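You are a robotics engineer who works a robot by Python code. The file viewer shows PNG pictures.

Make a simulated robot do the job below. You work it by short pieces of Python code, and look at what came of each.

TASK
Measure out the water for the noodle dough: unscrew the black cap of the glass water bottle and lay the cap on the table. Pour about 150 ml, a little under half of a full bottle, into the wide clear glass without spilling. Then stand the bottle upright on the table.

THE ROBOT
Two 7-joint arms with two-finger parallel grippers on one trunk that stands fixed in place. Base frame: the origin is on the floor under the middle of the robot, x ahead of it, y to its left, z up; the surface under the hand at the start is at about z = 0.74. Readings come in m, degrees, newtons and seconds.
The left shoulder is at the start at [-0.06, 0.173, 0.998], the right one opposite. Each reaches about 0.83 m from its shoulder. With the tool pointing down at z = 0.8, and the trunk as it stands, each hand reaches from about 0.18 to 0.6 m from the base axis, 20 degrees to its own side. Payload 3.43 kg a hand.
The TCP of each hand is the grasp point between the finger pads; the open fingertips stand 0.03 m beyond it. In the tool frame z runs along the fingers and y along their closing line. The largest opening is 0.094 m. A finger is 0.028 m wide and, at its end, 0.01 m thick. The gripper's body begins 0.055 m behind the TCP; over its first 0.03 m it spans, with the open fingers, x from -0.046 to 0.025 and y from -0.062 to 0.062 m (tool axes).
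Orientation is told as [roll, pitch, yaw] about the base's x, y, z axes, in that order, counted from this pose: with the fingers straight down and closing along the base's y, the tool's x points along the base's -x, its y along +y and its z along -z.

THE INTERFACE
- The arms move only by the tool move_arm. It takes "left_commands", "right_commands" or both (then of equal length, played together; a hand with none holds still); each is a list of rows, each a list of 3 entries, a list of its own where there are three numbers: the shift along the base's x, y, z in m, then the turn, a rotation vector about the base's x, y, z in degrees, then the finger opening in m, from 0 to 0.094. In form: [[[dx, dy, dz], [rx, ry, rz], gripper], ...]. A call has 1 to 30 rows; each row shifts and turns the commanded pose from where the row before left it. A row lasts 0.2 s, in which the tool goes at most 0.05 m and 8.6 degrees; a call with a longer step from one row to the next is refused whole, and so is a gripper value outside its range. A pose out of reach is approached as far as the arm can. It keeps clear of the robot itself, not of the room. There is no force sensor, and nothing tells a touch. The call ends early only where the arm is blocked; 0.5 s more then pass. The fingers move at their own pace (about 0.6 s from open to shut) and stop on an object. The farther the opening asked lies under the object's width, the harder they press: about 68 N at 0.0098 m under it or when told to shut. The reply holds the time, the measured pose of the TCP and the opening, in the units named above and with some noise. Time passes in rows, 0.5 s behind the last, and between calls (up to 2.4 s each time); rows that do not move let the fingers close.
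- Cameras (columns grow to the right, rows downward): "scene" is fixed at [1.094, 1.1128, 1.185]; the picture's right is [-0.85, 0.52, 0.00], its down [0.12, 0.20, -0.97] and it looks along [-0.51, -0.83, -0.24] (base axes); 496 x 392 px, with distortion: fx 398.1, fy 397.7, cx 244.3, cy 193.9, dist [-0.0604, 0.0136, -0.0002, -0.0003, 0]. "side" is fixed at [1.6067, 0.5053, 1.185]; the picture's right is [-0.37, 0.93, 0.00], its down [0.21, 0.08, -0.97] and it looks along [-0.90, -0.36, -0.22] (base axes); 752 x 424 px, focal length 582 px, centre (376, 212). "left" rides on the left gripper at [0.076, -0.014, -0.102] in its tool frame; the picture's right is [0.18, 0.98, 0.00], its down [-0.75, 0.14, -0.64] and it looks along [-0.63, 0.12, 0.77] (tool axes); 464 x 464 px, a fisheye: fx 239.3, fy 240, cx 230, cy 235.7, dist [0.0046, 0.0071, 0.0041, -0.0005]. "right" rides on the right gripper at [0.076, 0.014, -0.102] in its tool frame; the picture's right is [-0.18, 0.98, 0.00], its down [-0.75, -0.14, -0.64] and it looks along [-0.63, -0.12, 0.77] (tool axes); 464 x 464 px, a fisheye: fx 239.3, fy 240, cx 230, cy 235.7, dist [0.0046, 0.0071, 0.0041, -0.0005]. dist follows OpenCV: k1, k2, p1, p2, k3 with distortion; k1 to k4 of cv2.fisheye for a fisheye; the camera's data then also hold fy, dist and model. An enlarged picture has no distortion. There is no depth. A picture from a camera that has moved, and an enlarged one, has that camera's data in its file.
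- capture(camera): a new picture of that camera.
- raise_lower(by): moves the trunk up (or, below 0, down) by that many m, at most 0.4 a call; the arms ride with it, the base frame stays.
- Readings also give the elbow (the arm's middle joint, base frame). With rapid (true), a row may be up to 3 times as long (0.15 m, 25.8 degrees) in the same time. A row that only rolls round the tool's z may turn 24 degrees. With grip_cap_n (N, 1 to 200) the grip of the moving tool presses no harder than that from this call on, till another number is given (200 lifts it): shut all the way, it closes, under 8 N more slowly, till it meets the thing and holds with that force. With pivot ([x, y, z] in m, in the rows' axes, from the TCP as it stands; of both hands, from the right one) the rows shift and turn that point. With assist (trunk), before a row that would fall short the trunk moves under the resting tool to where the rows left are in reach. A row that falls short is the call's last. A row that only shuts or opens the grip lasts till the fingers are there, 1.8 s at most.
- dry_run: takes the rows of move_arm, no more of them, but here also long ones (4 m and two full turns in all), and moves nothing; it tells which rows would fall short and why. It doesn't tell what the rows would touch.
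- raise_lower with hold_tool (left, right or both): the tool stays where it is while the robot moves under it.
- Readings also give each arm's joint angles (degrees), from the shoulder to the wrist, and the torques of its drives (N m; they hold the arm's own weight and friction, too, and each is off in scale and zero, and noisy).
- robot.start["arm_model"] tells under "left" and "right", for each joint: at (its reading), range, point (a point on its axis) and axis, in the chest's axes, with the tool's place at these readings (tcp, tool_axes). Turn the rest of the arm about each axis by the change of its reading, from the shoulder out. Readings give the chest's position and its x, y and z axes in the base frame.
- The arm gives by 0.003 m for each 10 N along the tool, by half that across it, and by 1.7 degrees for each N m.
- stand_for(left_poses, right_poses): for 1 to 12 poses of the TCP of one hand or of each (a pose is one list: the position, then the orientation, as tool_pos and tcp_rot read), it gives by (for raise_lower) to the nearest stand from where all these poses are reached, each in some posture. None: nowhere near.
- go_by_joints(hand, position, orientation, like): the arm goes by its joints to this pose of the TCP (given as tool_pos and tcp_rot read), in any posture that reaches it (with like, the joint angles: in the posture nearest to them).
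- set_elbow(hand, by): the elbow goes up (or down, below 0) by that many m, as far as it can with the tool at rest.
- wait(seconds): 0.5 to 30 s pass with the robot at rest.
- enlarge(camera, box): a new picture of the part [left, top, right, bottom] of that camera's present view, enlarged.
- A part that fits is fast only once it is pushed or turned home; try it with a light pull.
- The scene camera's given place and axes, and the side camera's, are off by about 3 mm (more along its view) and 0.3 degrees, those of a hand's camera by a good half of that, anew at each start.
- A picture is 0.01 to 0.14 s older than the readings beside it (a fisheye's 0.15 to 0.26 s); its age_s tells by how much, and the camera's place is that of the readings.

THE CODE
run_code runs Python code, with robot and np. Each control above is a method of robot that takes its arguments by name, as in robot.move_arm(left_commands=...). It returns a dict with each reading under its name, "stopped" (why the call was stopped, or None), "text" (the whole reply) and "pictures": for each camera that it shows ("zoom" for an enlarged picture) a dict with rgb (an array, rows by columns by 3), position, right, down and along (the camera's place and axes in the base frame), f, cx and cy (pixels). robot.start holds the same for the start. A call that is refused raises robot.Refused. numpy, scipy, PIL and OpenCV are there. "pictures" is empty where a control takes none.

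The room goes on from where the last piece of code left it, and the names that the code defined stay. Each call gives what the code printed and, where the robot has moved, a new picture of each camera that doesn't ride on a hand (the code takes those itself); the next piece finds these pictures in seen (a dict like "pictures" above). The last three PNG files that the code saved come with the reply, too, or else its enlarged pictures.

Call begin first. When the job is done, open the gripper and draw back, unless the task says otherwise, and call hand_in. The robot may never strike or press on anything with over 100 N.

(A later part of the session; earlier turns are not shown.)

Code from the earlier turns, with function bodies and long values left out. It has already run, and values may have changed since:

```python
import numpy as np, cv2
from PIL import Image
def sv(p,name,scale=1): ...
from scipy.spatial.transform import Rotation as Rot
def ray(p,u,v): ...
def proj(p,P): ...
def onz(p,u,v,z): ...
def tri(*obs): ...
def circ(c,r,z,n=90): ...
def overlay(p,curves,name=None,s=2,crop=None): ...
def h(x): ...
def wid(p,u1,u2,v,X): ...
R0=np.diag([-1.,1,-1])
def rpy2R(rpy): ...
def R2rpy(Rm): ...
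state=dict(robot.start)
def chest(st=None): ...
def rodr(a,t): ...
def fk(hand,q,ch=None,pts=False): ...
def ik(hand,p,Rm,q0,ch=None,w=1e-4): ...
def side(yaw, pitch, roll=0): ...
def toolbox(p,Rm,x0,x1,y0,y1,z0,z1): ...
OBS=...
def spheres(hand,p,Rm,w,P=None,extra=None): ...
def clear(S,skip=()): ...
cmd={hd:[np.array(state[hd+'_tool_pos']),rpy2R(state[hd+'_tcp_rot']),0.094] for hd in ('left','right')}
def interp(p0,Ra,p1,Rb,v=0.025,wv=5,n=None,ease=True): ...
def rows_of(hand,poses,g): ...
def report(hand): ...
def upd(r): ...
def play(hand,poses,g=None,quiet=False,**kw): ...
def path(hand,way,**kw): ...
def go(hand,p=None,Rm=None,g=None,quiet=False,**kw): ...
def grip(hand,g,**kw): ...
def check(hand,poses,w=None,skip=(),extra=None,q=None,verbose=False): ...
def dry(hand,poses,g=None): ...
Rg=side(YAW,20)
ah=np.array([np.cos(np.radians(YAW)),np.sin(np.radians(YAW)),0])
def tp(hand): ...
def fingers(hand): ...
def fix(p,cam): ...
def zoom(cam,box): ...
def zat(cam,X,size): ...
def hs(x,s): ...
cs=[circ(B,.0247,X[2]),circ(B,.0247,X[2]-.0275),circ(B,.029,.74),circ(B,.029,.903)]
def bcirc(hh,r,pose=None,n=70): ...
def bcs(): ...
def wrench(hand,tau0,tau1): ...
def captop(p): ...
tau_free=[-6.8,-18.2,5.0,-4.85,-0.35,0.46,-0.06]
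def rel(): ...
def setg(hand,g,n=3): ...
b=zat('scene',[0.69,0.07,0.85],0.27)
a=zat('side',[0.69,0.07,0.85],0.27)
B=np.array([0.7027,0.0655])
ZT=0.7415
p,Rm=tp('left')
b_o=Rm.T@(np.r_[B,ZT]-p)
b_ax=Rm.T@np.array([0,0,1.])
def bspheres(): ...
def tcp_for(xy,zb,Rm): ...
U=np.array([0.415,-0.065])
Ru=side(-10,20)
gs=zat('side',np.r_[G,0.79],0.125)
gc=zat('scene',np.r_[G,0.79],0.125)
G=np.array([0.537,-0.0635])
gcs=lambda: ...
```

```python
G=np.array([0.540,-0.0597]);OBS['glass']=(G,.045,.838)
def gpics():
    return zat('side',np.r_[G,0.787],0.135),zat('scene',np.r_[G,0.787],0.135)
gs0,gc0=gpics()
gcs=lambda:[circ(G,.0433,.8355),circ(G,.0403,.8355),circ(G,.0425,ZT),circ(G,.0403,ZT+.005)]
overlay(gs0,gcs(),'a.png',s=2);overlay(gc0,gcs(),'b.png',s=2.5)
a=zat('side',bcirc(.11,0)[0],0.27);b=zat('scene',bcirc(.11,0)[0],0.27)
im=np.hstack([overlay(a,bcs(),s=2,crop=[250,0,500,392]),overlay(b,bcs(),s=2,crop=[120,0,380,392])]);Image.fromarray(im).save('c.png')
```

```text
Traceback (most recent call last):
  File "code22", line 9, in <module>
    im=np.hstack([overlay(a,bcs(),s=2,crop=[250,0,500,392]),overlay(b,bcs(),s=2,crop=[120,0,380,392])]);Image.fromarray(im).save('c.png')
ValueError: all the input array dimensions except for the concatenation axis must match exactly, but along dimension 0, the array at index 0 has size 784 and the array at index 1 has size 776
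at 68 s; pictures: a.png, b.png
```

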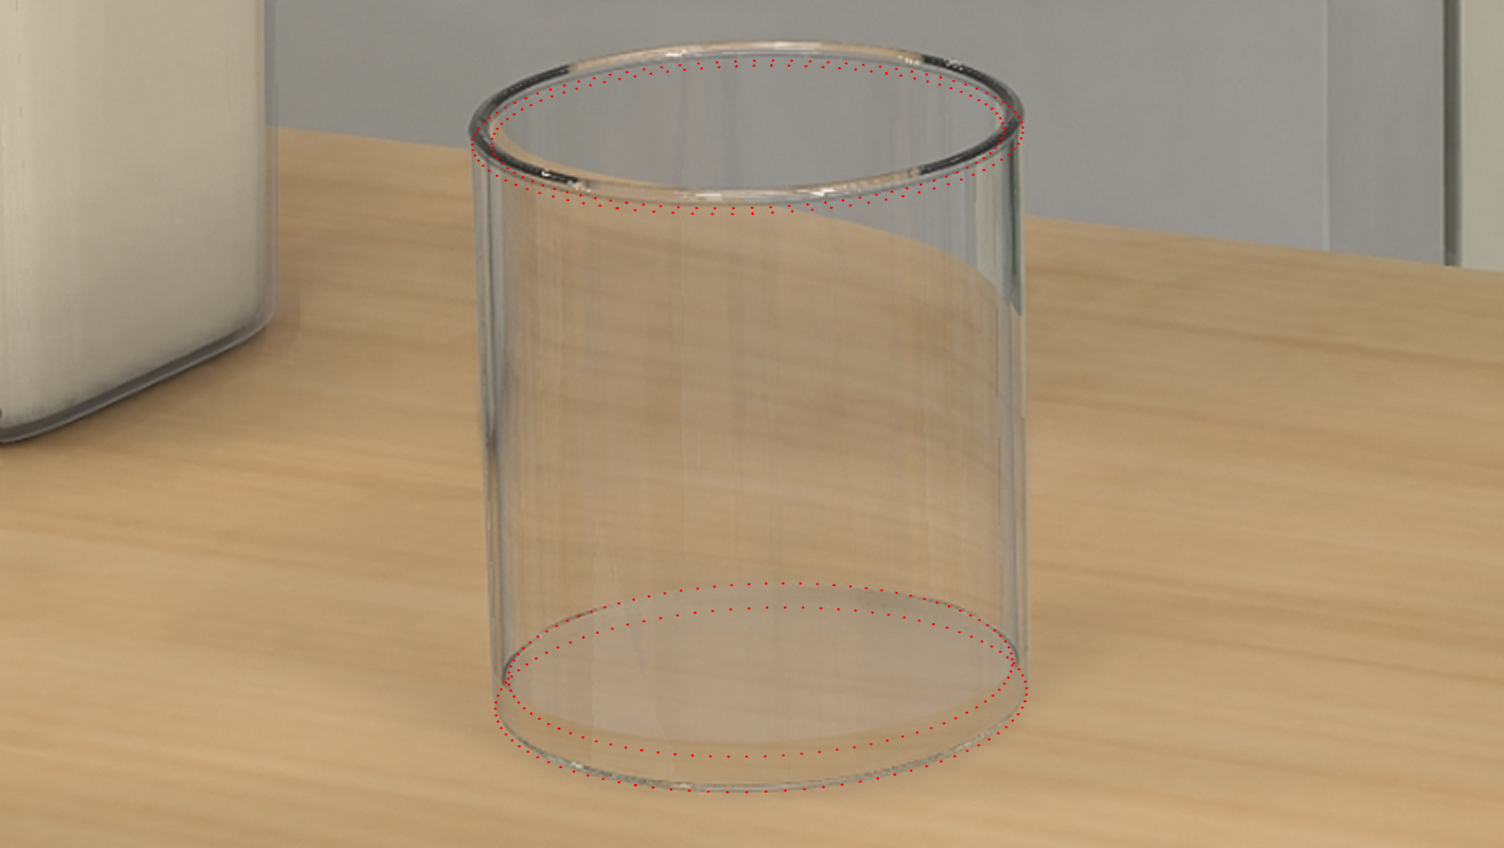

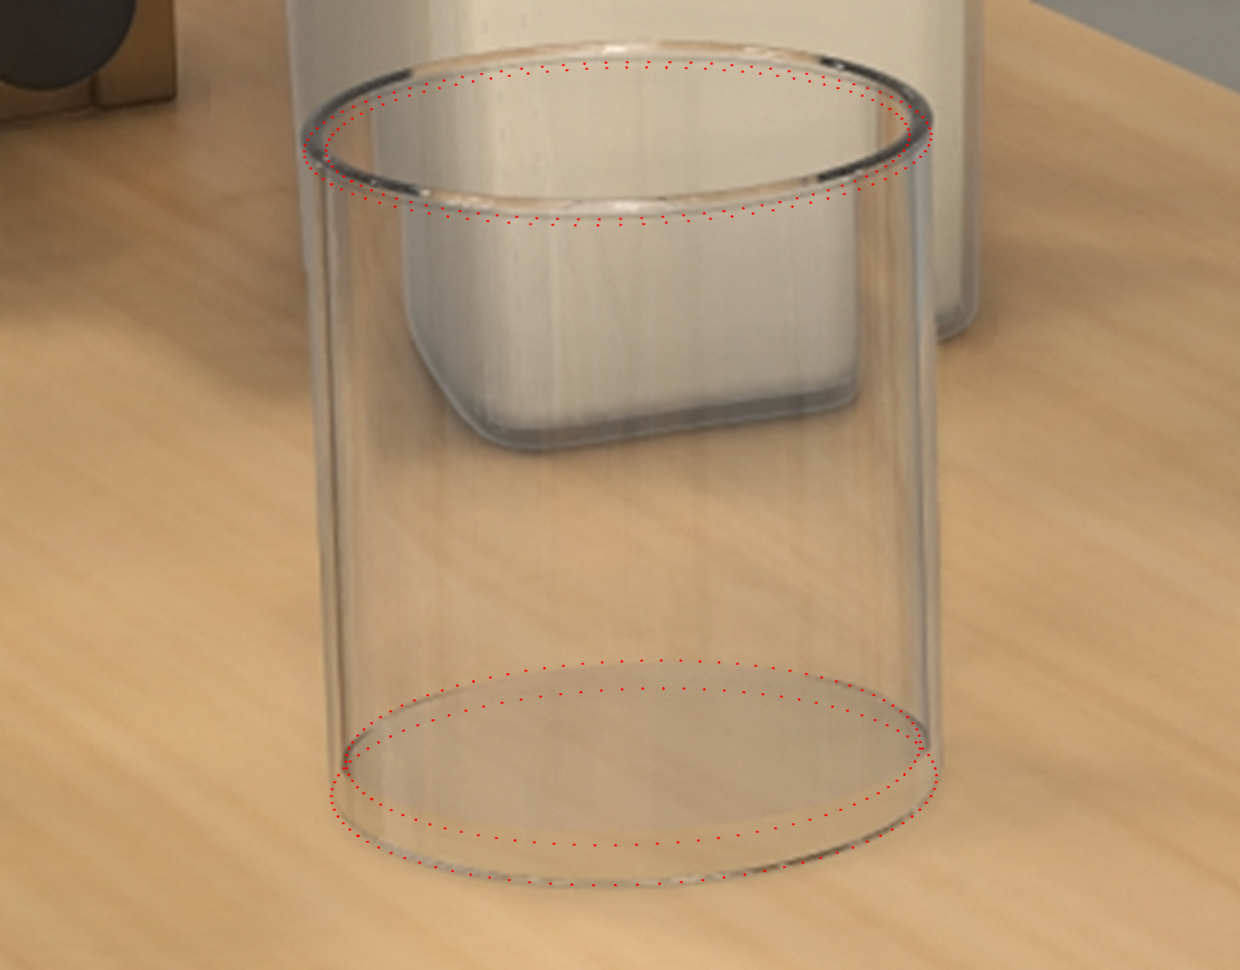

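```python
HM=0.2155;RL=0.0247
def pour_pose(th,psi,gam,lip,hm=None,rl=None):
    hm=hm or HM;rl=rl or RL
    d=np.array([np.cos(np.radians(psi)),np.sin(np.radians(psi)),0]);n=np.cross([0,0,1],d)
    T=Rot.from_rotvec(n*np.radians(th)).as_matrix();Ru_=side(gam,20);Rm=T@Ru_
    lip_t=b_o+b_ax*hm+Ru_.T@d*rl
    return np.array(lip)-Rm@lip_t,Rm
def lip_at(th,psi,back=0.012):
    d=np.array([np.cos(np.radians(psi)),np.sin(np.radians(psi))])
    z=np.interp(th,[0,20,40,55,65,75,90],[1.0,0.985,0.945,0.905,0.878,0.866,0.860])
    bk=np.interp(th,[0,20,40,55,90],[0.085,0.065,0.035,back,back])
    return np.r_[G-d*bk,z]
for psi,gam in [(0,-10),(10,-10),(20,-10),(30,-10),(10,-20),(20,-20),(0,-25),(-15,-10),(40,-10)]:
    p0,Ra=pour_pose(0,psi,gam,lip_at(0,psi))
    ps=path('left',[(p0,Ra)],v=0.03)+[pour_pose(t,psi,gam,lip_at(t,psi)) for t in range(4,93,4)]
    print('psi,gam',psi,gam);check('left',ps,w=0.058,skip=('bottle',),extra=bspheres());dry('left',ps)
```

```text
psi,gam 0 -10
clear {'table': (0.039, 'brim'), 'bowl': (0.086, 'body'), 'glass': (0.018, 'bottle')} q_end [ -7.  64.  48.  49. -41.  97.  42.] maxerr 0.0 max wrist dist 0.594
every row is in reach
psi,gam 10 -10
clear {'table': (0.039, 'brim'), 'glass': (0.018, 'bottle'), 'flour': (0.086, 'finger')} q_end [  1.  63.  56.  60. -40.  84.  51.] maxerr 0.0 max wrist dist 0.573
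every row is in reach
psi,gam 20 -10
clear {'table': (0.039, 'brim'), 'glass': (0.018, 'bottle'), 'flour': (0.064, 'finger')} q_end [ 10.  63.  64.  71. -42.  68.  60.] maxerr 0.0 max wrist dist 0.545
every row is in reach
psi,gam 30 -10
clear {'table': (0.039, 'brim'), 'glass': (0.018, 'bottle'), 'flour': (0.035, 'brim')} q_end [ 17.  64.  69.  83. -49.  51.  70.] maxerr 0.0 max wrist dist 0.513
every row is in reach
psi,gam 10 -20
clear {'table': (0.039, 'brim'), 'bowl': (0.085, 'body'), 'glass': (0.018, 'bottle'), 'flour': (0.087, 'finger')} q_end [  7.  60.  56.  67. -33.  74.  45.] maxerr 0.0 max wrist dist 0.556
every row is in reach
psi,gam 20 -20
clear {'table': (0.039, 'brim'), 'bowl': (0.09, 'body'), 'glass': (0.018, 'bottle'), 'flour': (0.066, 'finger')} q_end [ 16.  62.  64.  79. -37.  57.  53.] maxerr 0.0 max wrist dist 0.525
every row is in reach
psi,gam 0 -25
clear {'table': (0.039, 'brim'), 'bowl': (0.071, 'body'), 'glass': (0.018, 'bottle')} q_end [  9.  74.  81.  58. -58.  97.  46.] maxerr 0.0078 max wrist dist 0.576
left hand would fall short: row 5 (row 5: joint 5 at its end (1 is at the shoulder); short by 0.009 m and 1.0 degrees; another posture of the arm reaches the last pose; with assist the robot looks for a place from which the rows are in reach)
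psi,gam -15 -10
clear {'table': (0.039, 'brim'), 'bowl': (0.06, 'brim'), 'glass': (0.018, 'bottle')} q_end [-17.  66.  37.  40. -49. 109.  27.] maxerr 0.0 max wrist dist 0.606
every row is in reach
psi,gam 40 -10
clear {'table': (0.039, 'brim'), 'glass': (0.018, 'bottle'), 'flour': (-0.003, 'brim')} q_end [ 20.  65.  68.  92. -62.  32.  85.] maxerr 0.0 max wrist dist 0.481
every row is in reach
at 68 s; pictures: scene, side
```

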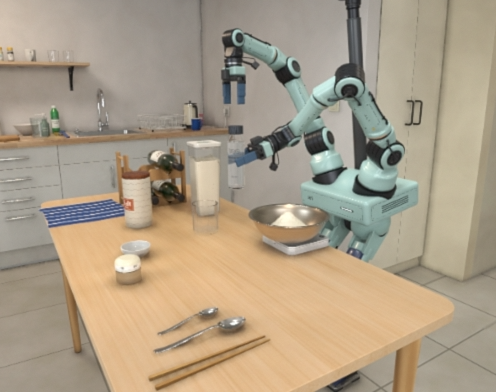

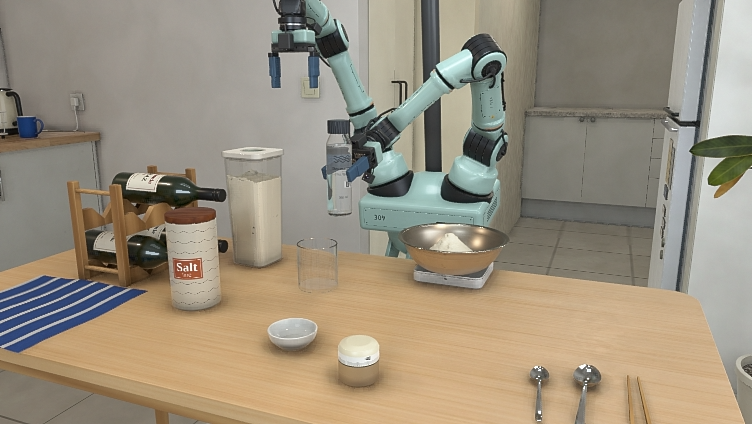

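```python
U=np.array([0.415,-0.06])
ps=path('left',[(tcp_for(U,ZT+0.004,Ru),Ru)],v=0.012);check('left',ps,w=0.058,skip=('bottle',),extra=bspheres());dry('left',ps)
play('left',ps);upd(robot.wait(seconds=0.5))
def Rz(yw): return Rot.from_euler('z',yw,degrees=True).as_matrix()@R0
capc=bcirc(HM,0)[0];print('cap',capc)
ps=path('right',[(np.r_[capc[:2],1.09],Rz(0))],v=0.025)+interp(np.r_[capc[:2],1.09],Rz(0),np.r_[capc[:2],1.01],Rz(0),v=0.015)
OBS['bottle']=(capc[:2],.029,capc[2]);check('right',ps);dry('right',ps)
play('right',ps);upd(robot.wait(seconds=0.5))
def pair(X,size,curves,name,s=2.2,wf=0.75):
    ims=[]
    for cam in ('side','scene'):
        p=zat(cam,X,size);H,W=p['rgb'].shape[:2];hw=min(W,H*wf)/2
        im=overlay(p,curves,s=s,crop=[W/2-hw,0,W/2+hw,H]);ims.append(cv2.resize(im,(int(im.shape[1]*900/im.shape[0]),900),interpolation=cv2.INTER_AREA))
    Image.fromarray(np.hstack(ims)).save(name)
pair(bcirc(.14,0)[0],0.33,bcs()+fingers('right'),'a.png',wf=0.8)
pair(capc+[0,0,.015],0.13,bcs()+fingers('right'),'b.png',wf=0.95)
Rp=robot.capture(camera='right')['pictures']['right'];overlay(Rp,bcs()+fingers('right'),'c.png',s=2.2)
```

```text
clear {'table': (0.005, 'bottle'), 'bowl': (0.07, 'body'), 'glass': (0.051, 'bottle')} q_end [  -9.   52.   25.  126. -156.   79.  138.] maxerr 0.0 max wrist dist 0.345
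every row is in reach
left t 72.0 pos [ 0.3982 -0.0587  0.8464] err mm [-1.8 -1.  -0.7] rot err [-0.08  0.12  0.22] w 0.0572 
  q [-9.5, 52.4, 25.0, 126.3, -155.7, 79.5, 138.1] tau [-6.27, -14.95, 6.44, -3.44, -1.73, 1.88, 0.06] elbow [0.2328, 0.173, 1.1353]
cap [ 0.4138 -0.0613  0.9601]
clear {'flour': (0.09, 'finger'), 'bottle': (0.029, 'finger')} q_end [-27.  28.  -3.  76. -21.  77.  28.] maxerr 0.0 max wrist dist 0.57
every row is in reach
right t 77.3 pos [ 0.415  -0.062   1.0095] err mm [ 1.2 -0.7 -0.5] rot err [0.  0.1 0. ] w 0.0937 
  q [-26.6, 28.4, -2.8, 75.8, -20.9, 77.0, 27.6] tau [-2.95, -9.29, 2.07, -7.23, 0.1, -0.07, 0.02] elbow [0.1456, -0.1905, 1.2496]
at 78 s; pictures: scene, side, a.png, b.png, c.png
```

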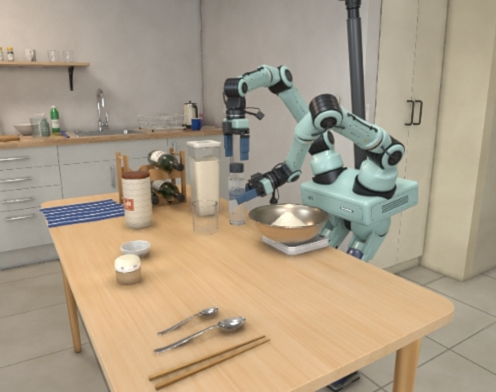

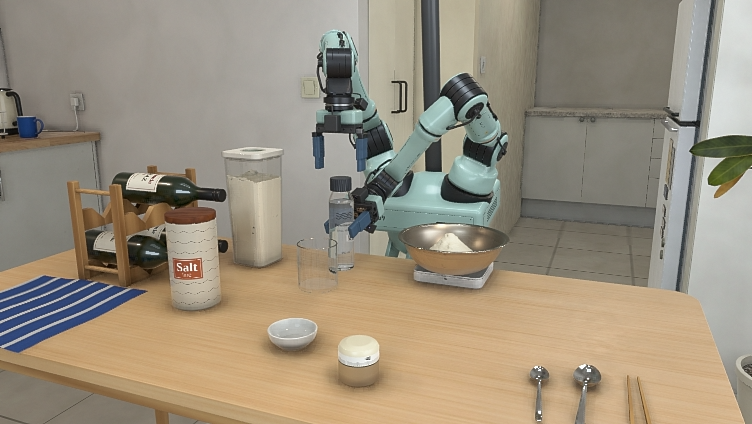

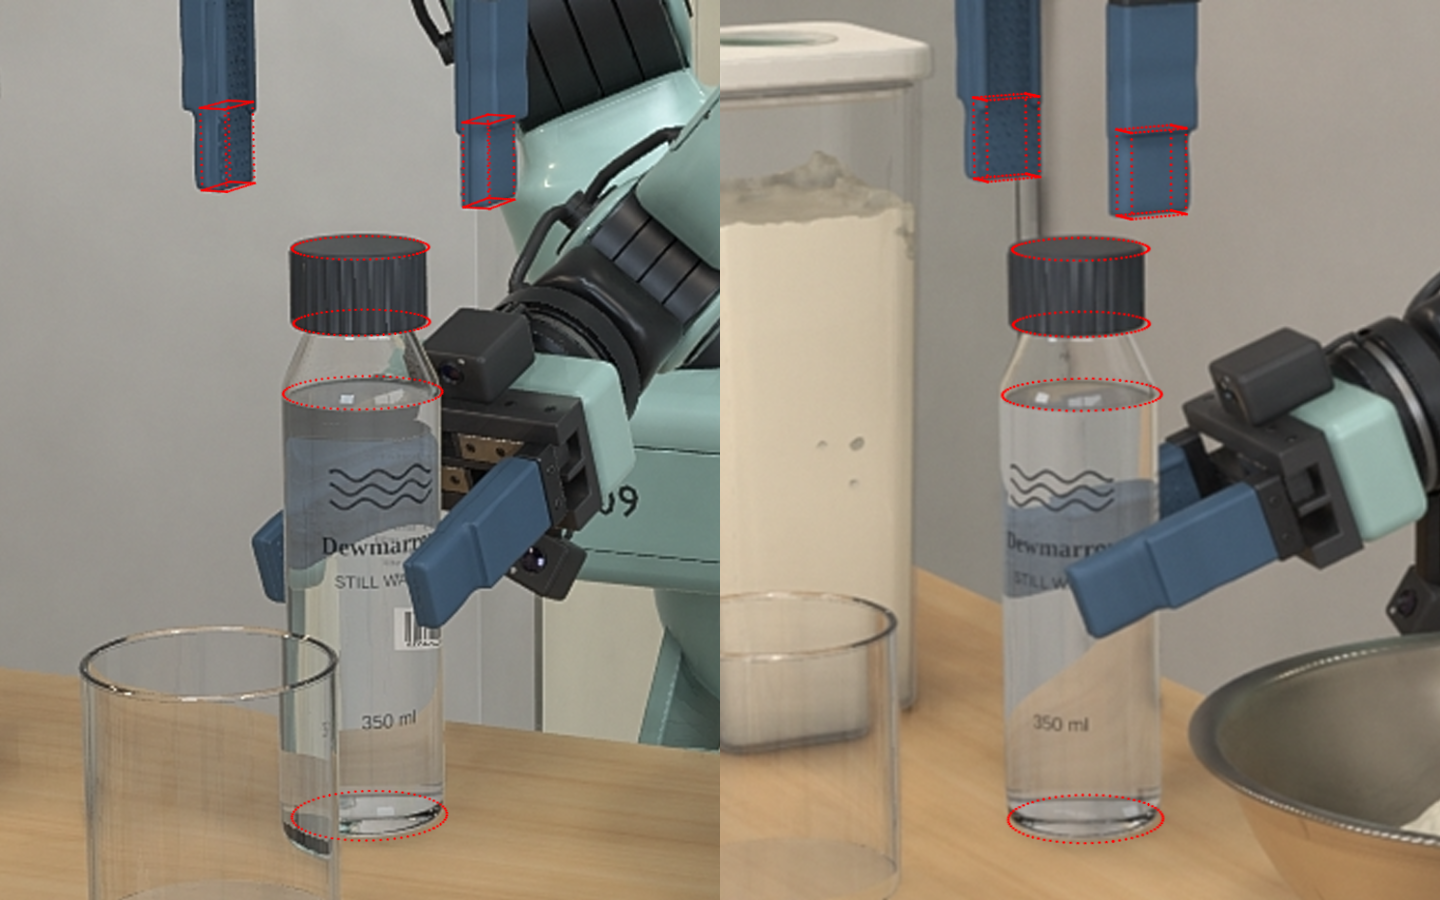

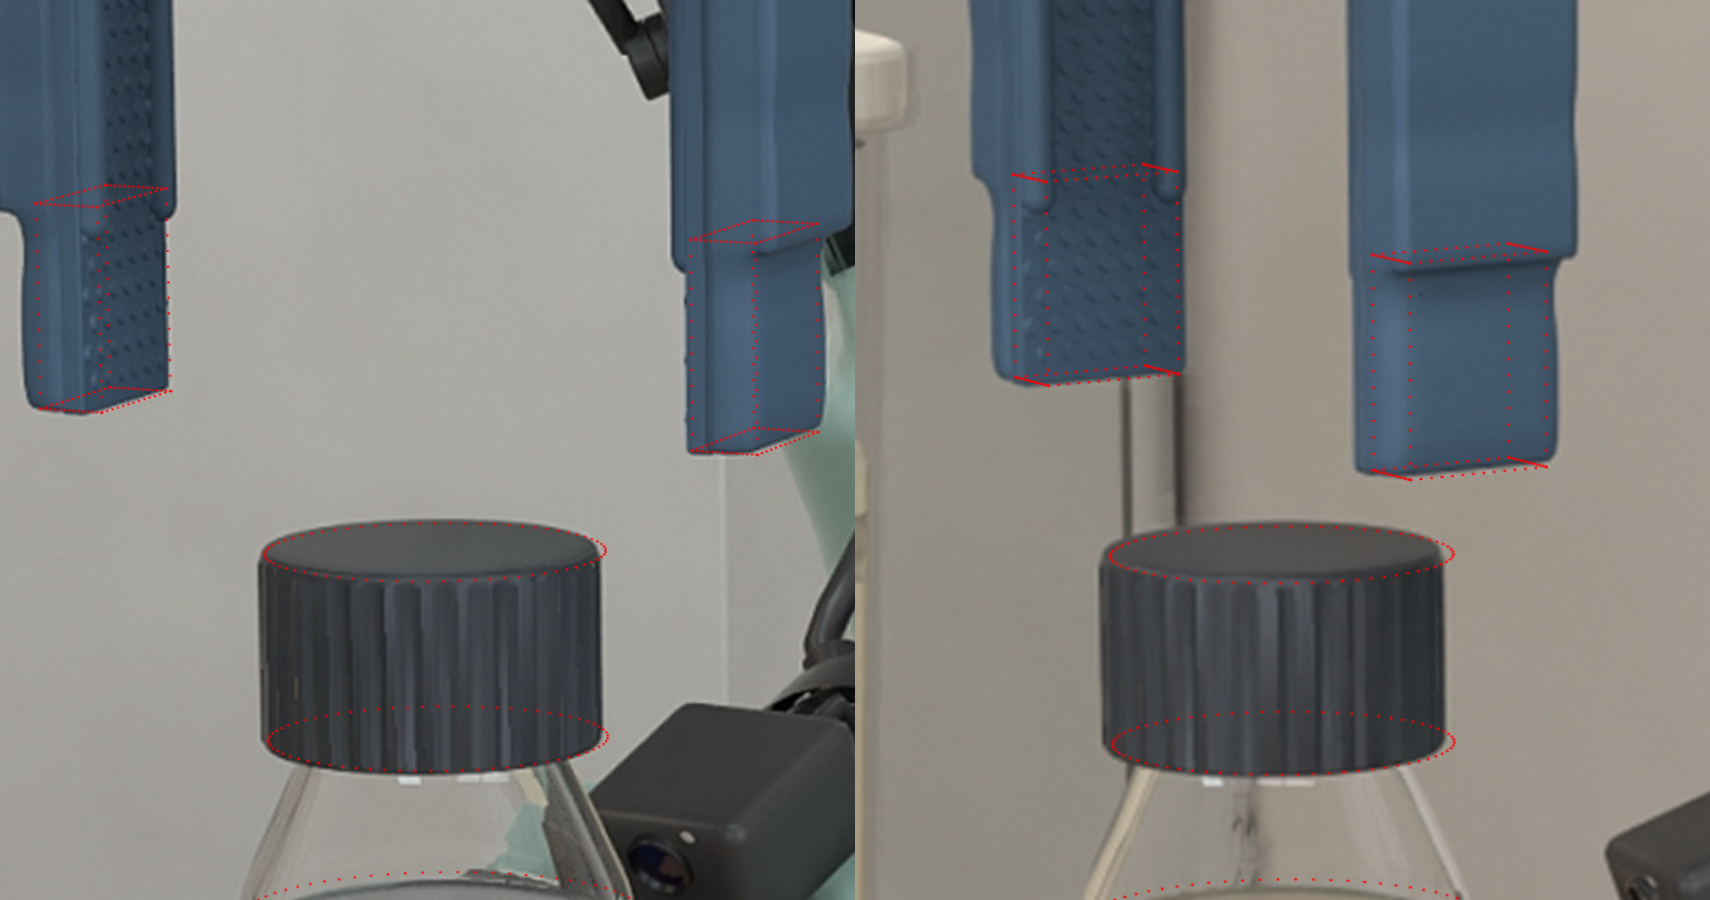

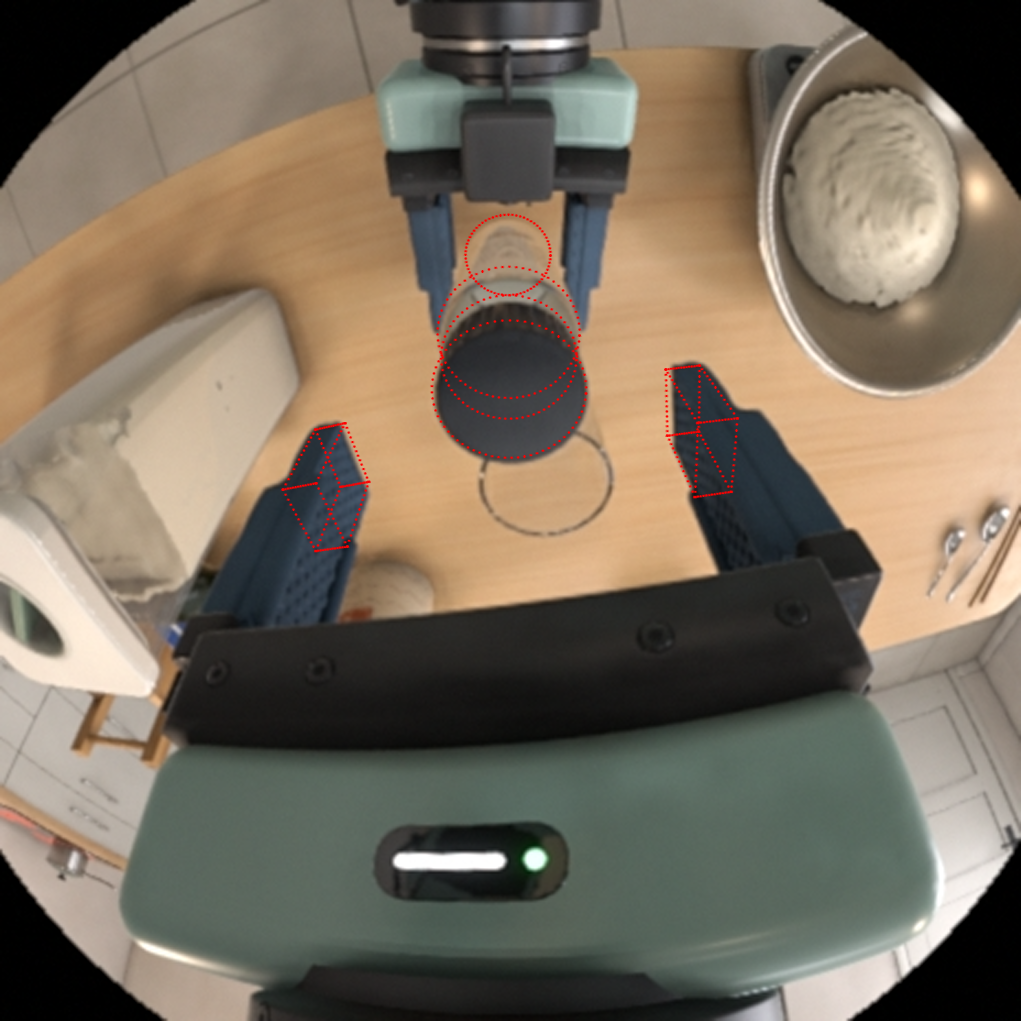

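```python
C=np.array([0.4151,-0.0609]);ZC=0.9657
def spin(hand,p1,y0,y1,step=10,ease=True):
    p0=cmd[hand][0];n=int(np.ceil(abs(y1-y0)/step*(1.5 if ease else 1)));t=np.arange(1,n+1)/n
    if ease:t=t*t*(3-2*t)
    return [(p0+(np.array(p1)-p0)*s,Rz(y0+(y1-y0)*s)) for s in t]
play('right',spin('right',cmd['right'][0],0,-130,step=8),g=0.075)
go('right',np.r_[C,0.985],Rz(-130),v=0.01,quiet=True);upd(robot.wait(seconds=0.5));report('right')
e=np.array(state['right_tool_pos'])-cmd['right'][0]
go('right',np.r_[C,ZC]-e*np.array([1,1,0.5]),Rz(-130),v=0.006,quiet=True);upd(robot.wait(seconds=0.5));report('right');report('left')
tauR0=state['right_joint torques'];tauL0=state['left_joint torques']
pair(np.r_[C,0.955],0.13,bcs()+fingers('right'),'a.png',wf=0.95)
Rp=robot.capture(camera='right')['pictures']['right'];overlay(Rp,[circ(C,.0247,.96),circ(C,.0247,.9326)]+fingers('right'),'c.png',s=2.2)
```

```text
right t 83.2 pos [ 0.4149 -0.0622  1.0086] err mm [ 1.1 -0.9 -1.4] rot err [ 0.12  0.29 -0.  ] w 0.075 
  q [-42.7, 30.8, -28.0, 75.7, -7.8, 74.9, 148.8] tau [-3.17, -7.76, 0.58, -8.34, 0.2, 0.0, 0.02] elbow [0.1339, -0.1528, 1.2584]
right t 84.9 pos [ 0.4153 -0.0599  0.9834] err mm [ 0.2  1.  -1.6] rot err [ 0.12  0.29 -0.1 ] w 0.075 
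  q [-41.8, 31.7, -28.1, 78.7, -7.6, 70.9, 148.7] tau [-3.24, -8.27, 0.72, -7.84, 0.09, -0.04, -0.02] elbow [0.1344, -0.1512, 1.2527]
right t 86.9 pos [ 0.4138 -0.0626  0.9658] err mm [-1.1 -0.7 -0.7] rot err [ 0.12  0.29 -0.1 ] w 0.075 
  q [-41.2, 32.4, -28.1, 81.0, -7.4, 67.8, 148.5] tau [-2.89, -7.87, 0.77, -8.19, 0.1, -0.01, 0.01] elbow [0.14, -0.149, 1.2515]
left t 86.9 pos [ 0.3982 -0.0587  0.8464] err mm [-1.8 -1.  -0.7] rot err [-0.08  0.12  0.22] w 0.0573 
  q [-9.5, 52.4, 25.0, 126.3, -155.7, 79.5, 138.1] tau [-6.23, -15.77, 6.44, -3.57, -1.65, 1.77, 0.02] elbow [0.2328, 0.173, 1.1353]
at 87 s; pictures: scene, side, a.png, c.png
```

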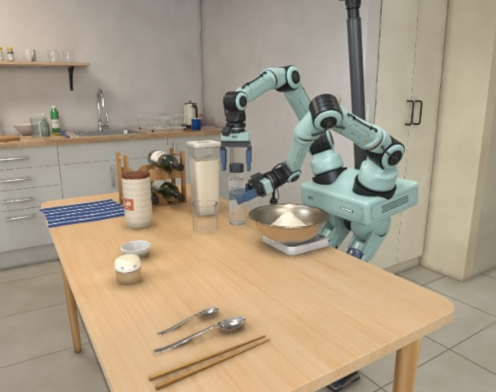

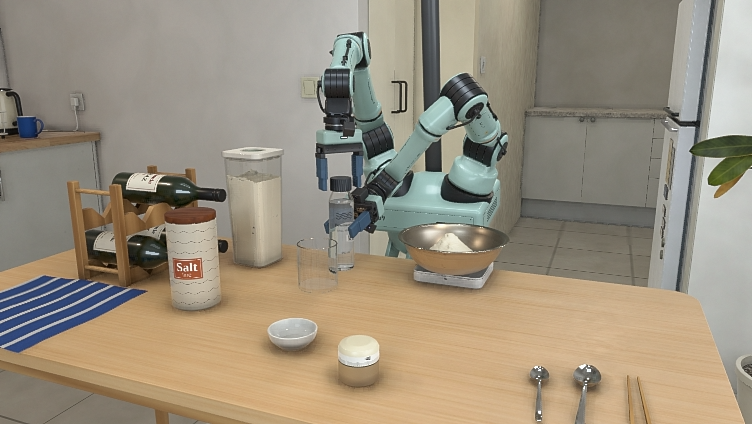

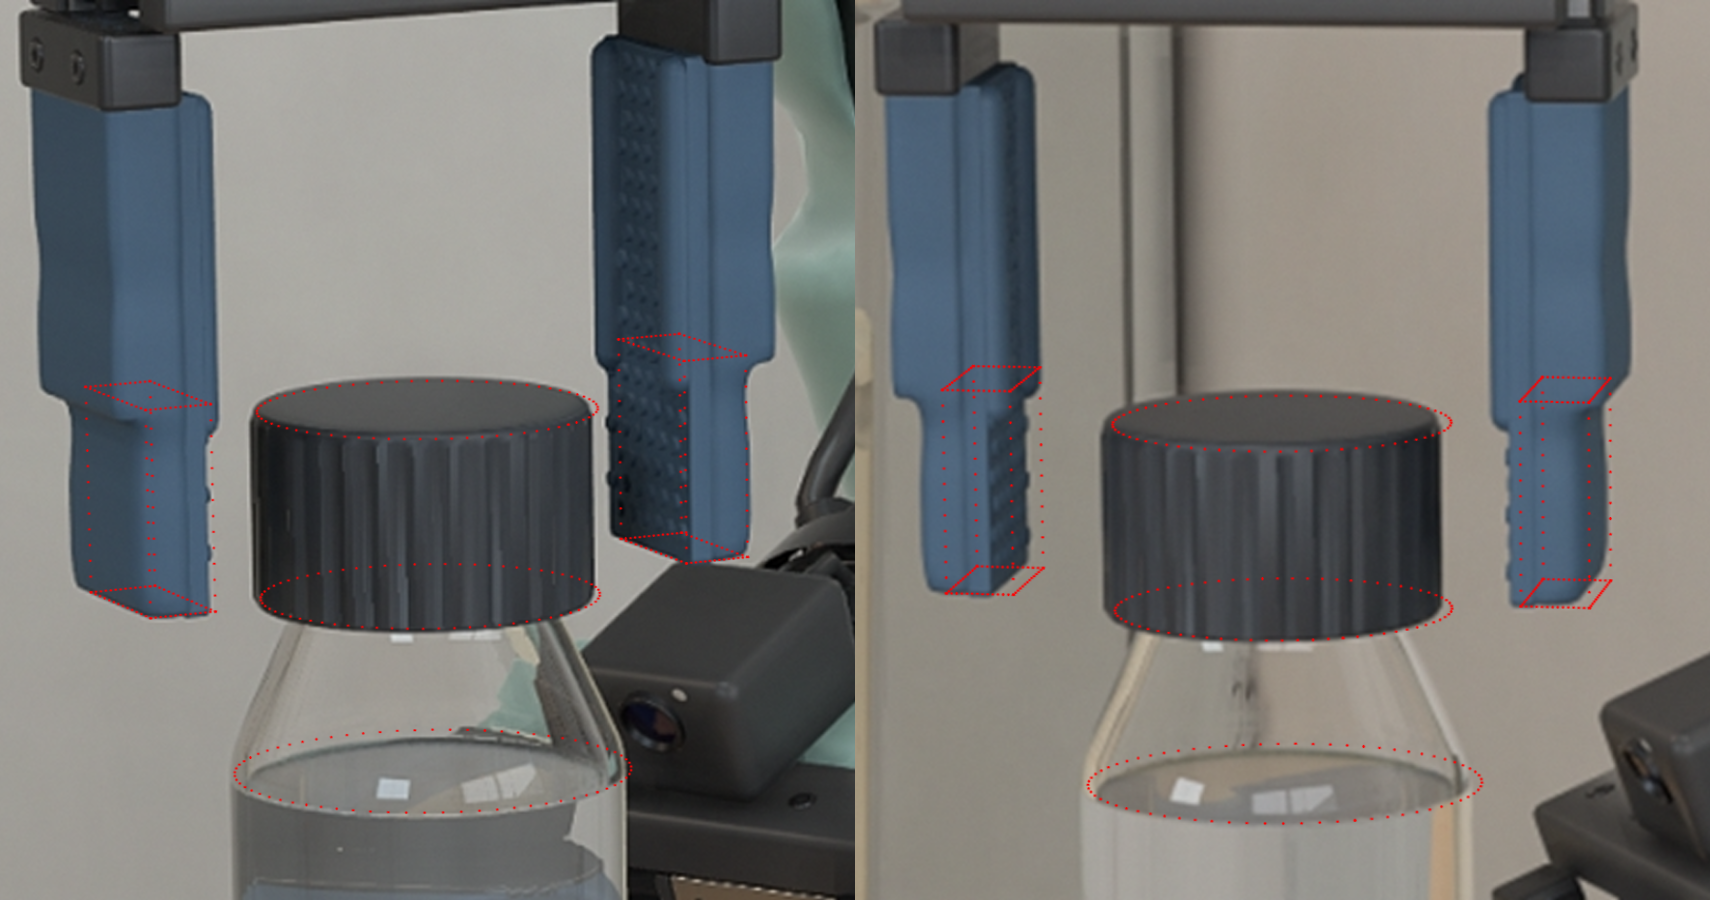

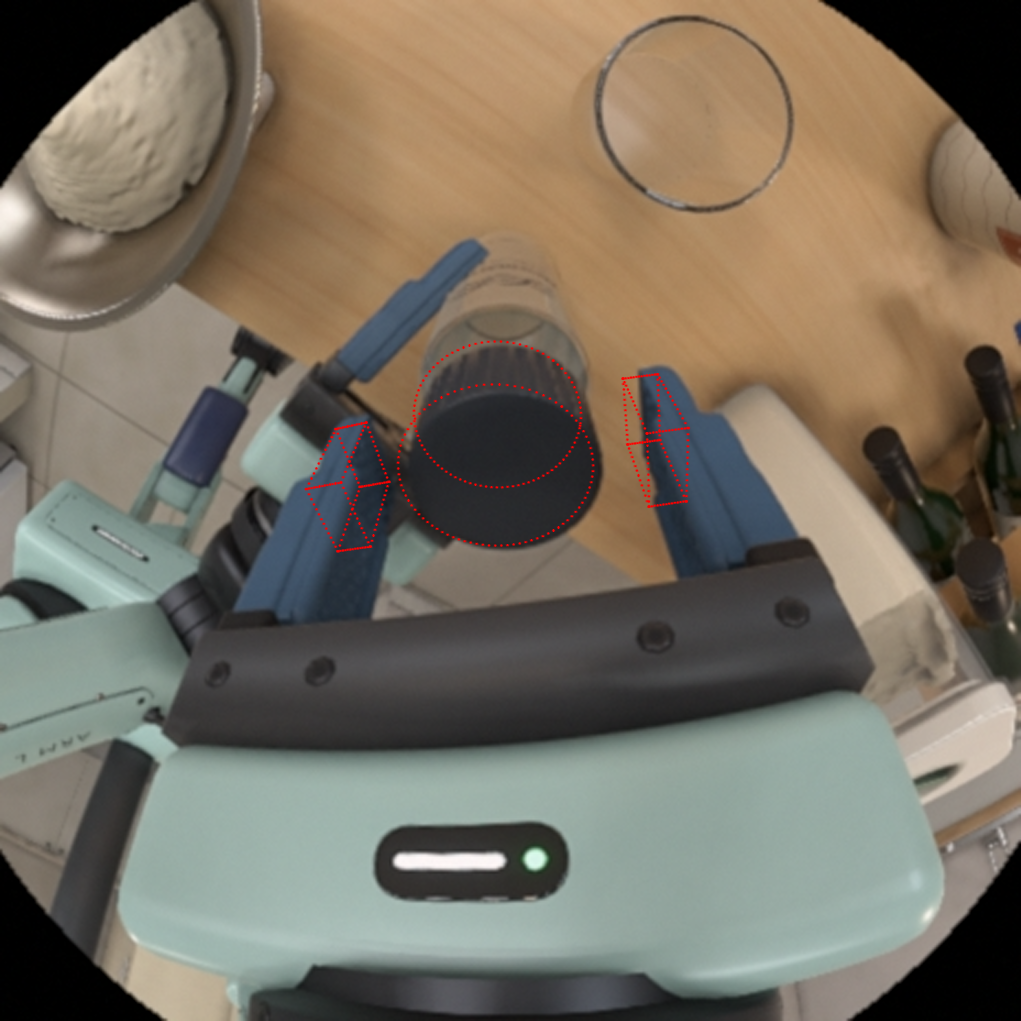

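```python
go('right',np.r_[C+[0.0002,0.0],ZC+0.0008],Rz(-130),v=0.006,quiet=True)
for g in (0.054,0.046,0.03): print(g,setg('right',g))
def both():
    for hd,t0 in (('right',tauR0),('left',tauL0)):
        p,Rm=tp(hd);print('  ',hd,'t',state['t'],p,'rot err',Rot.from_matrix(Rm@cmd[hd][1].T).as_rotvec(degrees=True).round(1),'w',state[hd+'_grip_width'],'q7',state[hd+'_joint angles'][6],'tau7',state[hd+'_joint torques'][6],'F',wrench(hd,t0,state[hd+'_joint torques']).round(1))
both()
yaw=-130
for k in range(4):
    play('right',spin('right',cmd['right'][0]+[0,0,0.0001],yaw,yaw+10,step=3,ease=False),quiet=True);yaw+=10;print(yaw);both()
pair(np.r_[C,0.9],0.2,[],'a.png',wf=0.9)
```

```text
0.054 0.054
0.046 0.048
0.03 0.0475
   right t 90.3 [ 0.4149 -0.0617  0.9661] rot err [ 0.   0.4 -0. ] w 0.0475 q7 148.5 tau7 0.0 F [ 1.1  0.5 -0.7]
   left t 90.3 [ 0.3983 -0.0588  0.8464] rot err [0.  0.2 0.2] w 0.0573 q7 138.0 tau7 0.06 F [ 1.1 -0.4 -0.5]
-120
   right t 91.8 [ 0.4155 -0.0609  0.9664] rot err [ 0.5  0.2 -2.2] w 0.0475 q7 141.3 tau7 -1.08 F [ 0.3  1.4 -1.4]
   left t 91.8 [ 0.3993 -0.058   0.8469] rot err [0.3 0.3 2.2] w 0.0573 q7 137.8 tau7 -0.19 F [ 2.6 -0.9 -1.2]
-110
   right t 93.3 [ 0.4151 -0.0606  0.9666] rot err [ 0.2  0.2 -1. ] w 0.0475 q7 131.3 tau7 -0.54 F [ 1.9  1.7 -0.8]
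   left t 93.3 [ 0.3992 -0.0582  0.847 ] rot err [-0.   0.1  1. ] w 0.0573 q7 138.1 tau7 -0.07 F [ 3.3 -1.9 -1.1]
-100
   right t 94.5 [ 0.415  -0.0609  0.9669] rot err [-0.1  0.1 -0.3] w 0.0475 q7 121.6 tau7 -0.07 F [0.4 1.1 0.3]
   left t 94.5 [ 0.399  -0.0594  0.847 ] rot err [-0.2  0.1  0.2] w 0.0573 q7 138.2 tau7 -0.11 F [ 1.9 -1.2 -2.4]
-90
   right t 95.9 [ 0.4159 -0.0609  0.9653] rot err [ 0.2  0.1 -0.2] w 0.0475 q7 112.2 tau7 -0.09 F [1.4 1.4 1.2]
   left t 95.9 [ 0.3992 -0.0598  0.8467] rot err [-0.1  0.1  0.1] w 0.0573 q7 138.1 tau7 0.0 F [ 1.5 -1.6 -3.1]
at 96 s; pictures: scene, side, a.png
```

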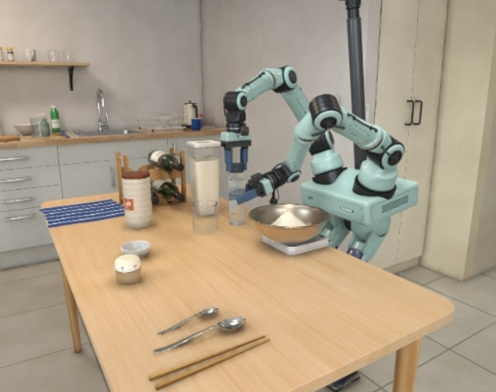

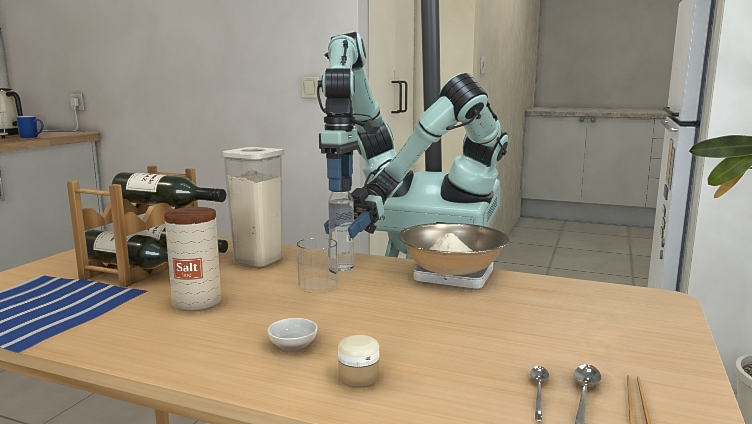

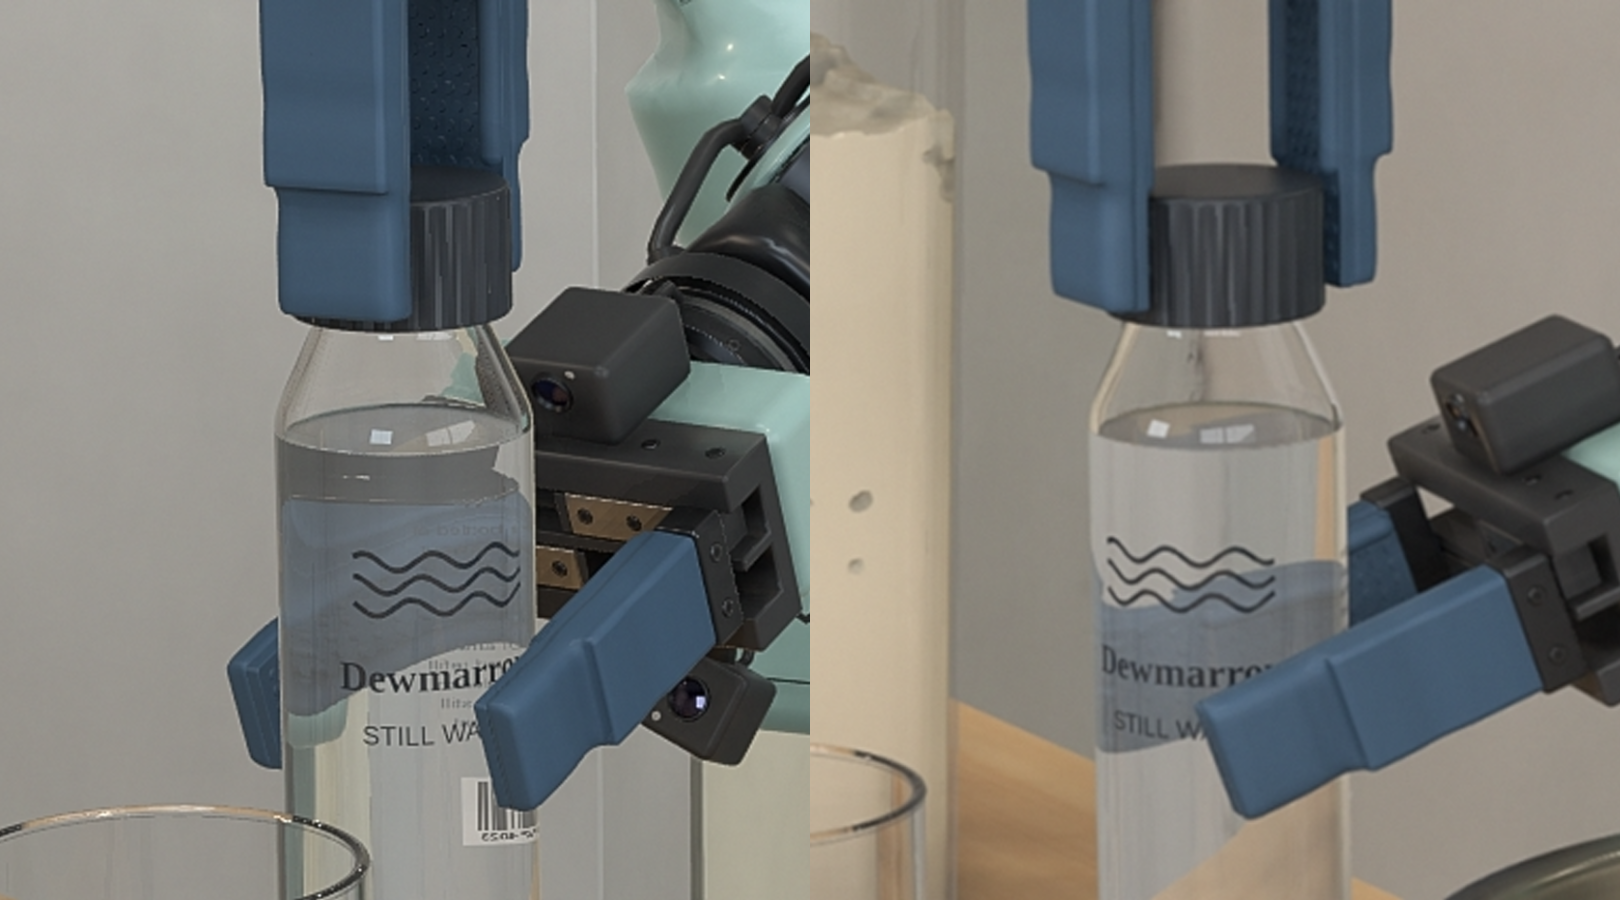

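```python
for k in range(6):
    play('right',spin('right',cmd['right'][0]+[0,0,0.0005],yaw,yaw+45,step=7.5,ease=False),quiet=True);yaw+=45;print(yaw);both()
    if abs(state['right_joint torques'][6])>0.8: break
report('right')
pair(np.r_[C,0.93],0.14,bcs(),'a.png',wf=0.9)
```

```text
-45
   right t 97.7 [ 0.4142 -0.0606  0.9653] rot err [ 0.2  0.1 -0.1] w 0.0475 q7 70.8 tau7 -0.1 F [0.1 0.7 0.6]
   left t 97.7 [ 0.3992 -0.0592  0.8466] rot err [-0.2 -0.1  0.1] w 0.0573 q7 138.3 tau7 -0.03 F [ 2.5 -1.3 -3.5]
0
   right t 99.5 [ 0.4154 -0.0606  0.9666] rot err [ 0.   0.3 -0.1] w 0.0475 q7 28.9 tau7 -0.12 F [ 0.3 -0.7 -0.7]
   left t 99.5 [ 0.3986 -0.0582  0.8468] rot err [-0.3 -0.   0.3] w 0.0574 q7 138.4 tau7 0.02 F [ 0.9  0.8 -0.7]
45
   right t 101.3 [ 0.4148 -0.0606  0.9685] rot err [0.1 0.4 0.1] w 0.0475 q7 -13.5 tau7 0.03 F [ 1.5  0.2 -1.6]
   left t 101.3 [ 0.3987 -0.0586  0.8469] rot err [-0.4 -0.2  0.3] w 0.0573 q7 138.5 tau7 -0.02 F [ 2.8 -0.4 -1.7]
90
   right t 103.0 [ 0.4147 -0.0607  0.969 ] rot err [0.1 0.1 0. ] w 0.0475 q7 -55.5 tau7 -0.16 F [ 2.1 -0.1 -1.9]
   left t 103.0 [ 0.3985 -0.0584  0.8468] rot err [-0.2 -0.2  0.1] w 0.0573 q7 138.4 tau7 0.12 F [ 0.9  0.6 -0.2]
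135
   right t 104.7 [ 0.4147 -0.0613  0.9679] rot err [-0.1  0.4 -0.1] w 0.0475 q7 -98.0 tau7 0.0 F [ 4.4  0.2 -2.9]
   left t 104.7 [ 0.3983 -0.0587  0.8471] rot err [-0.2 -0.3  0.1] w 0.0573 q7 138.3 tau7 0.04 F [ 1.8 -0.6 -0.5]
180
   right t 106.4 [ 0.4163 -0.0621  0.9697] rot err [ 0.1  0.4 -0.2] w 0.0475 q7 -140.6 tau7 -0.05 F [ 3.7  0.2 -3. ]
   left t 106.4 [ 0.3984 -0.0587  0.847 ] rot err [ 0.1 -0.2 -0. ] w 0.0573 q7 138.0 tau7 0.25 F [ 1.8 -1.1 -1.3]
right t 106.4 pos [ 0.4163 -0.0621  0.9697] err mm [ 1.  -1.2 -0.2] rot err [ 0.1  0.4 -0.2] w 0.0475 
  q [-3.5, 32.8, 30.0, 80.2, -38.1, 77.1, -140.6] tau [-2.32, -9.18, 3.3, -7.06, -0.22, -0.08, -0.05] elbow [0.1737, -0.2315, 1.2162]
at 106 s; pictures: scene, side, a.png
```

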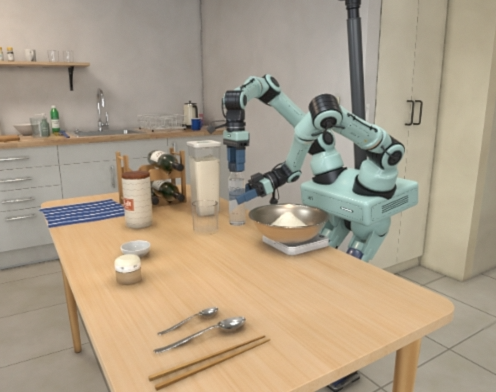

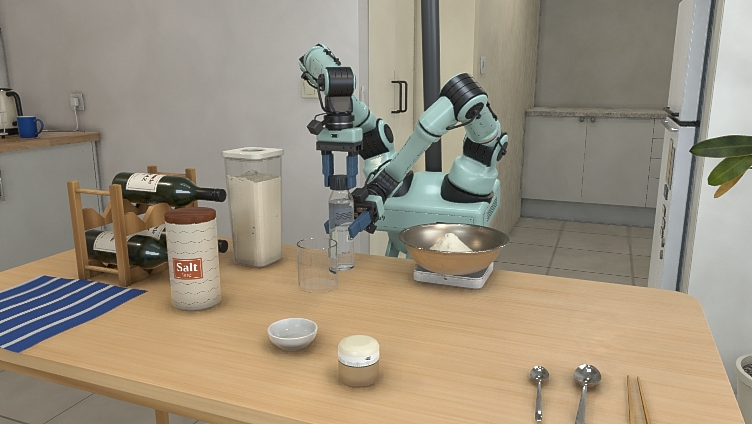

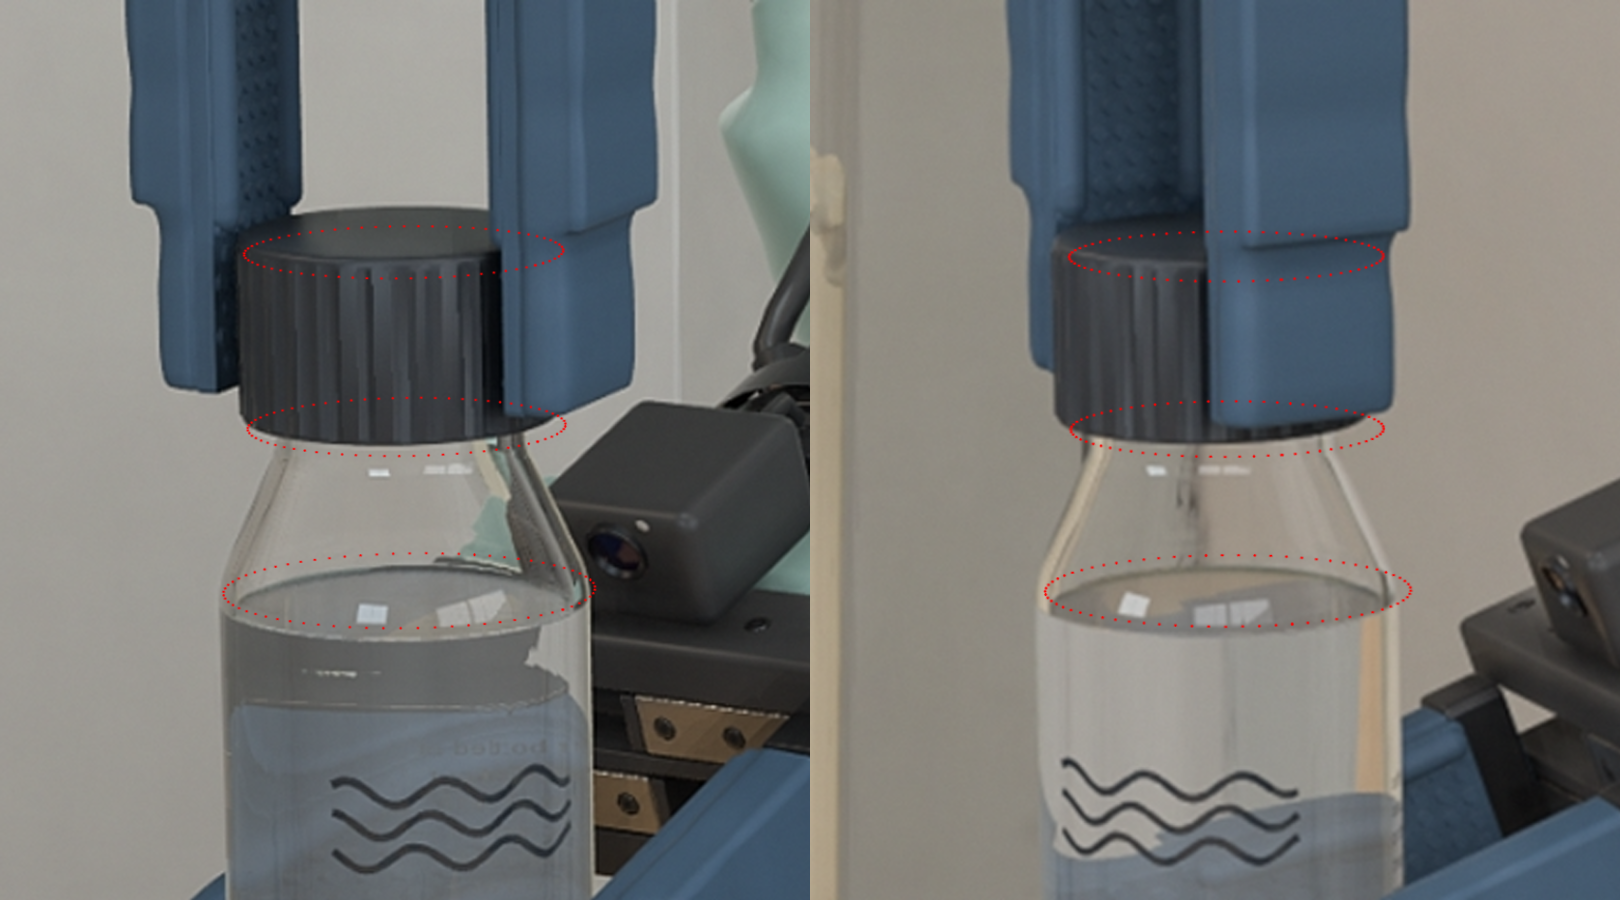

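```python
play('right',spin('right',cmd['right'][0]+[0,0,0.0003],yaw,yaw+20,step=5,ease=False),quiet=True);yaw+=20;both()
zpre=cmd['right'][0].copy()
for k in range(3):
    play('right',[(cmd['right'][0]+[0,0,0.002],cmd['right'][1])],quiet=True);upd(robot.wait(seconds=0.5));both()
    if wrench('right',tauR0,state['right_joint torques'])[2]<-9: break
pair(np.r_[C,0.93],0.14,bcs(),'a.png',wf=0.9)
```

```text
right t 107.9 [ 0.4163 -0.0615  0.9692] rot err [-0.2  0.2 -0.3] w 0.0475 q7 -158.9 tau7 -0.04 F [ 8.5  0.1 -5.2]
   left t 107.9 [ 0.3994 -0.0576  0.8468] rot err [-0.2 -0.3 -0.1] w 0.0573 q7 138.3 tau7 -0.03 F [-1.4  0.5  0.6]
   right t 109.0 [ 0.4163 -0.0603  0.9699] rot err [-0.2  0.2 -0.3] w 0.0475 q7 -159.0 tau7 -0.14 F [ 5.2 -0.6 -6.7]
   left t 109.0 [ 0.3992 -0.0581  0.8471] rot err [-0.1 -0.1  0.3] w 0.0573 q7 138.2 tau7 0.1 F [-0.8  1.1  3.6]
   right t 109.9 [ 0.4151 -0.0609  0.9706] rot err [-0.2  0.2 -0.3] w 0.0475 q7 -158.9 tau7 0.0 F [ 6.9  0.5 -9.9]
   left t 109.9 [ 0.3999 -0.0584  0.8474] rot err [-0.1 -0.3 -0. ] w 0.0573 q7 138.2 tau7 0.02 F [-0.6 -0.5  6.4]
at 110 s; pictures: scene, side, a.png
```

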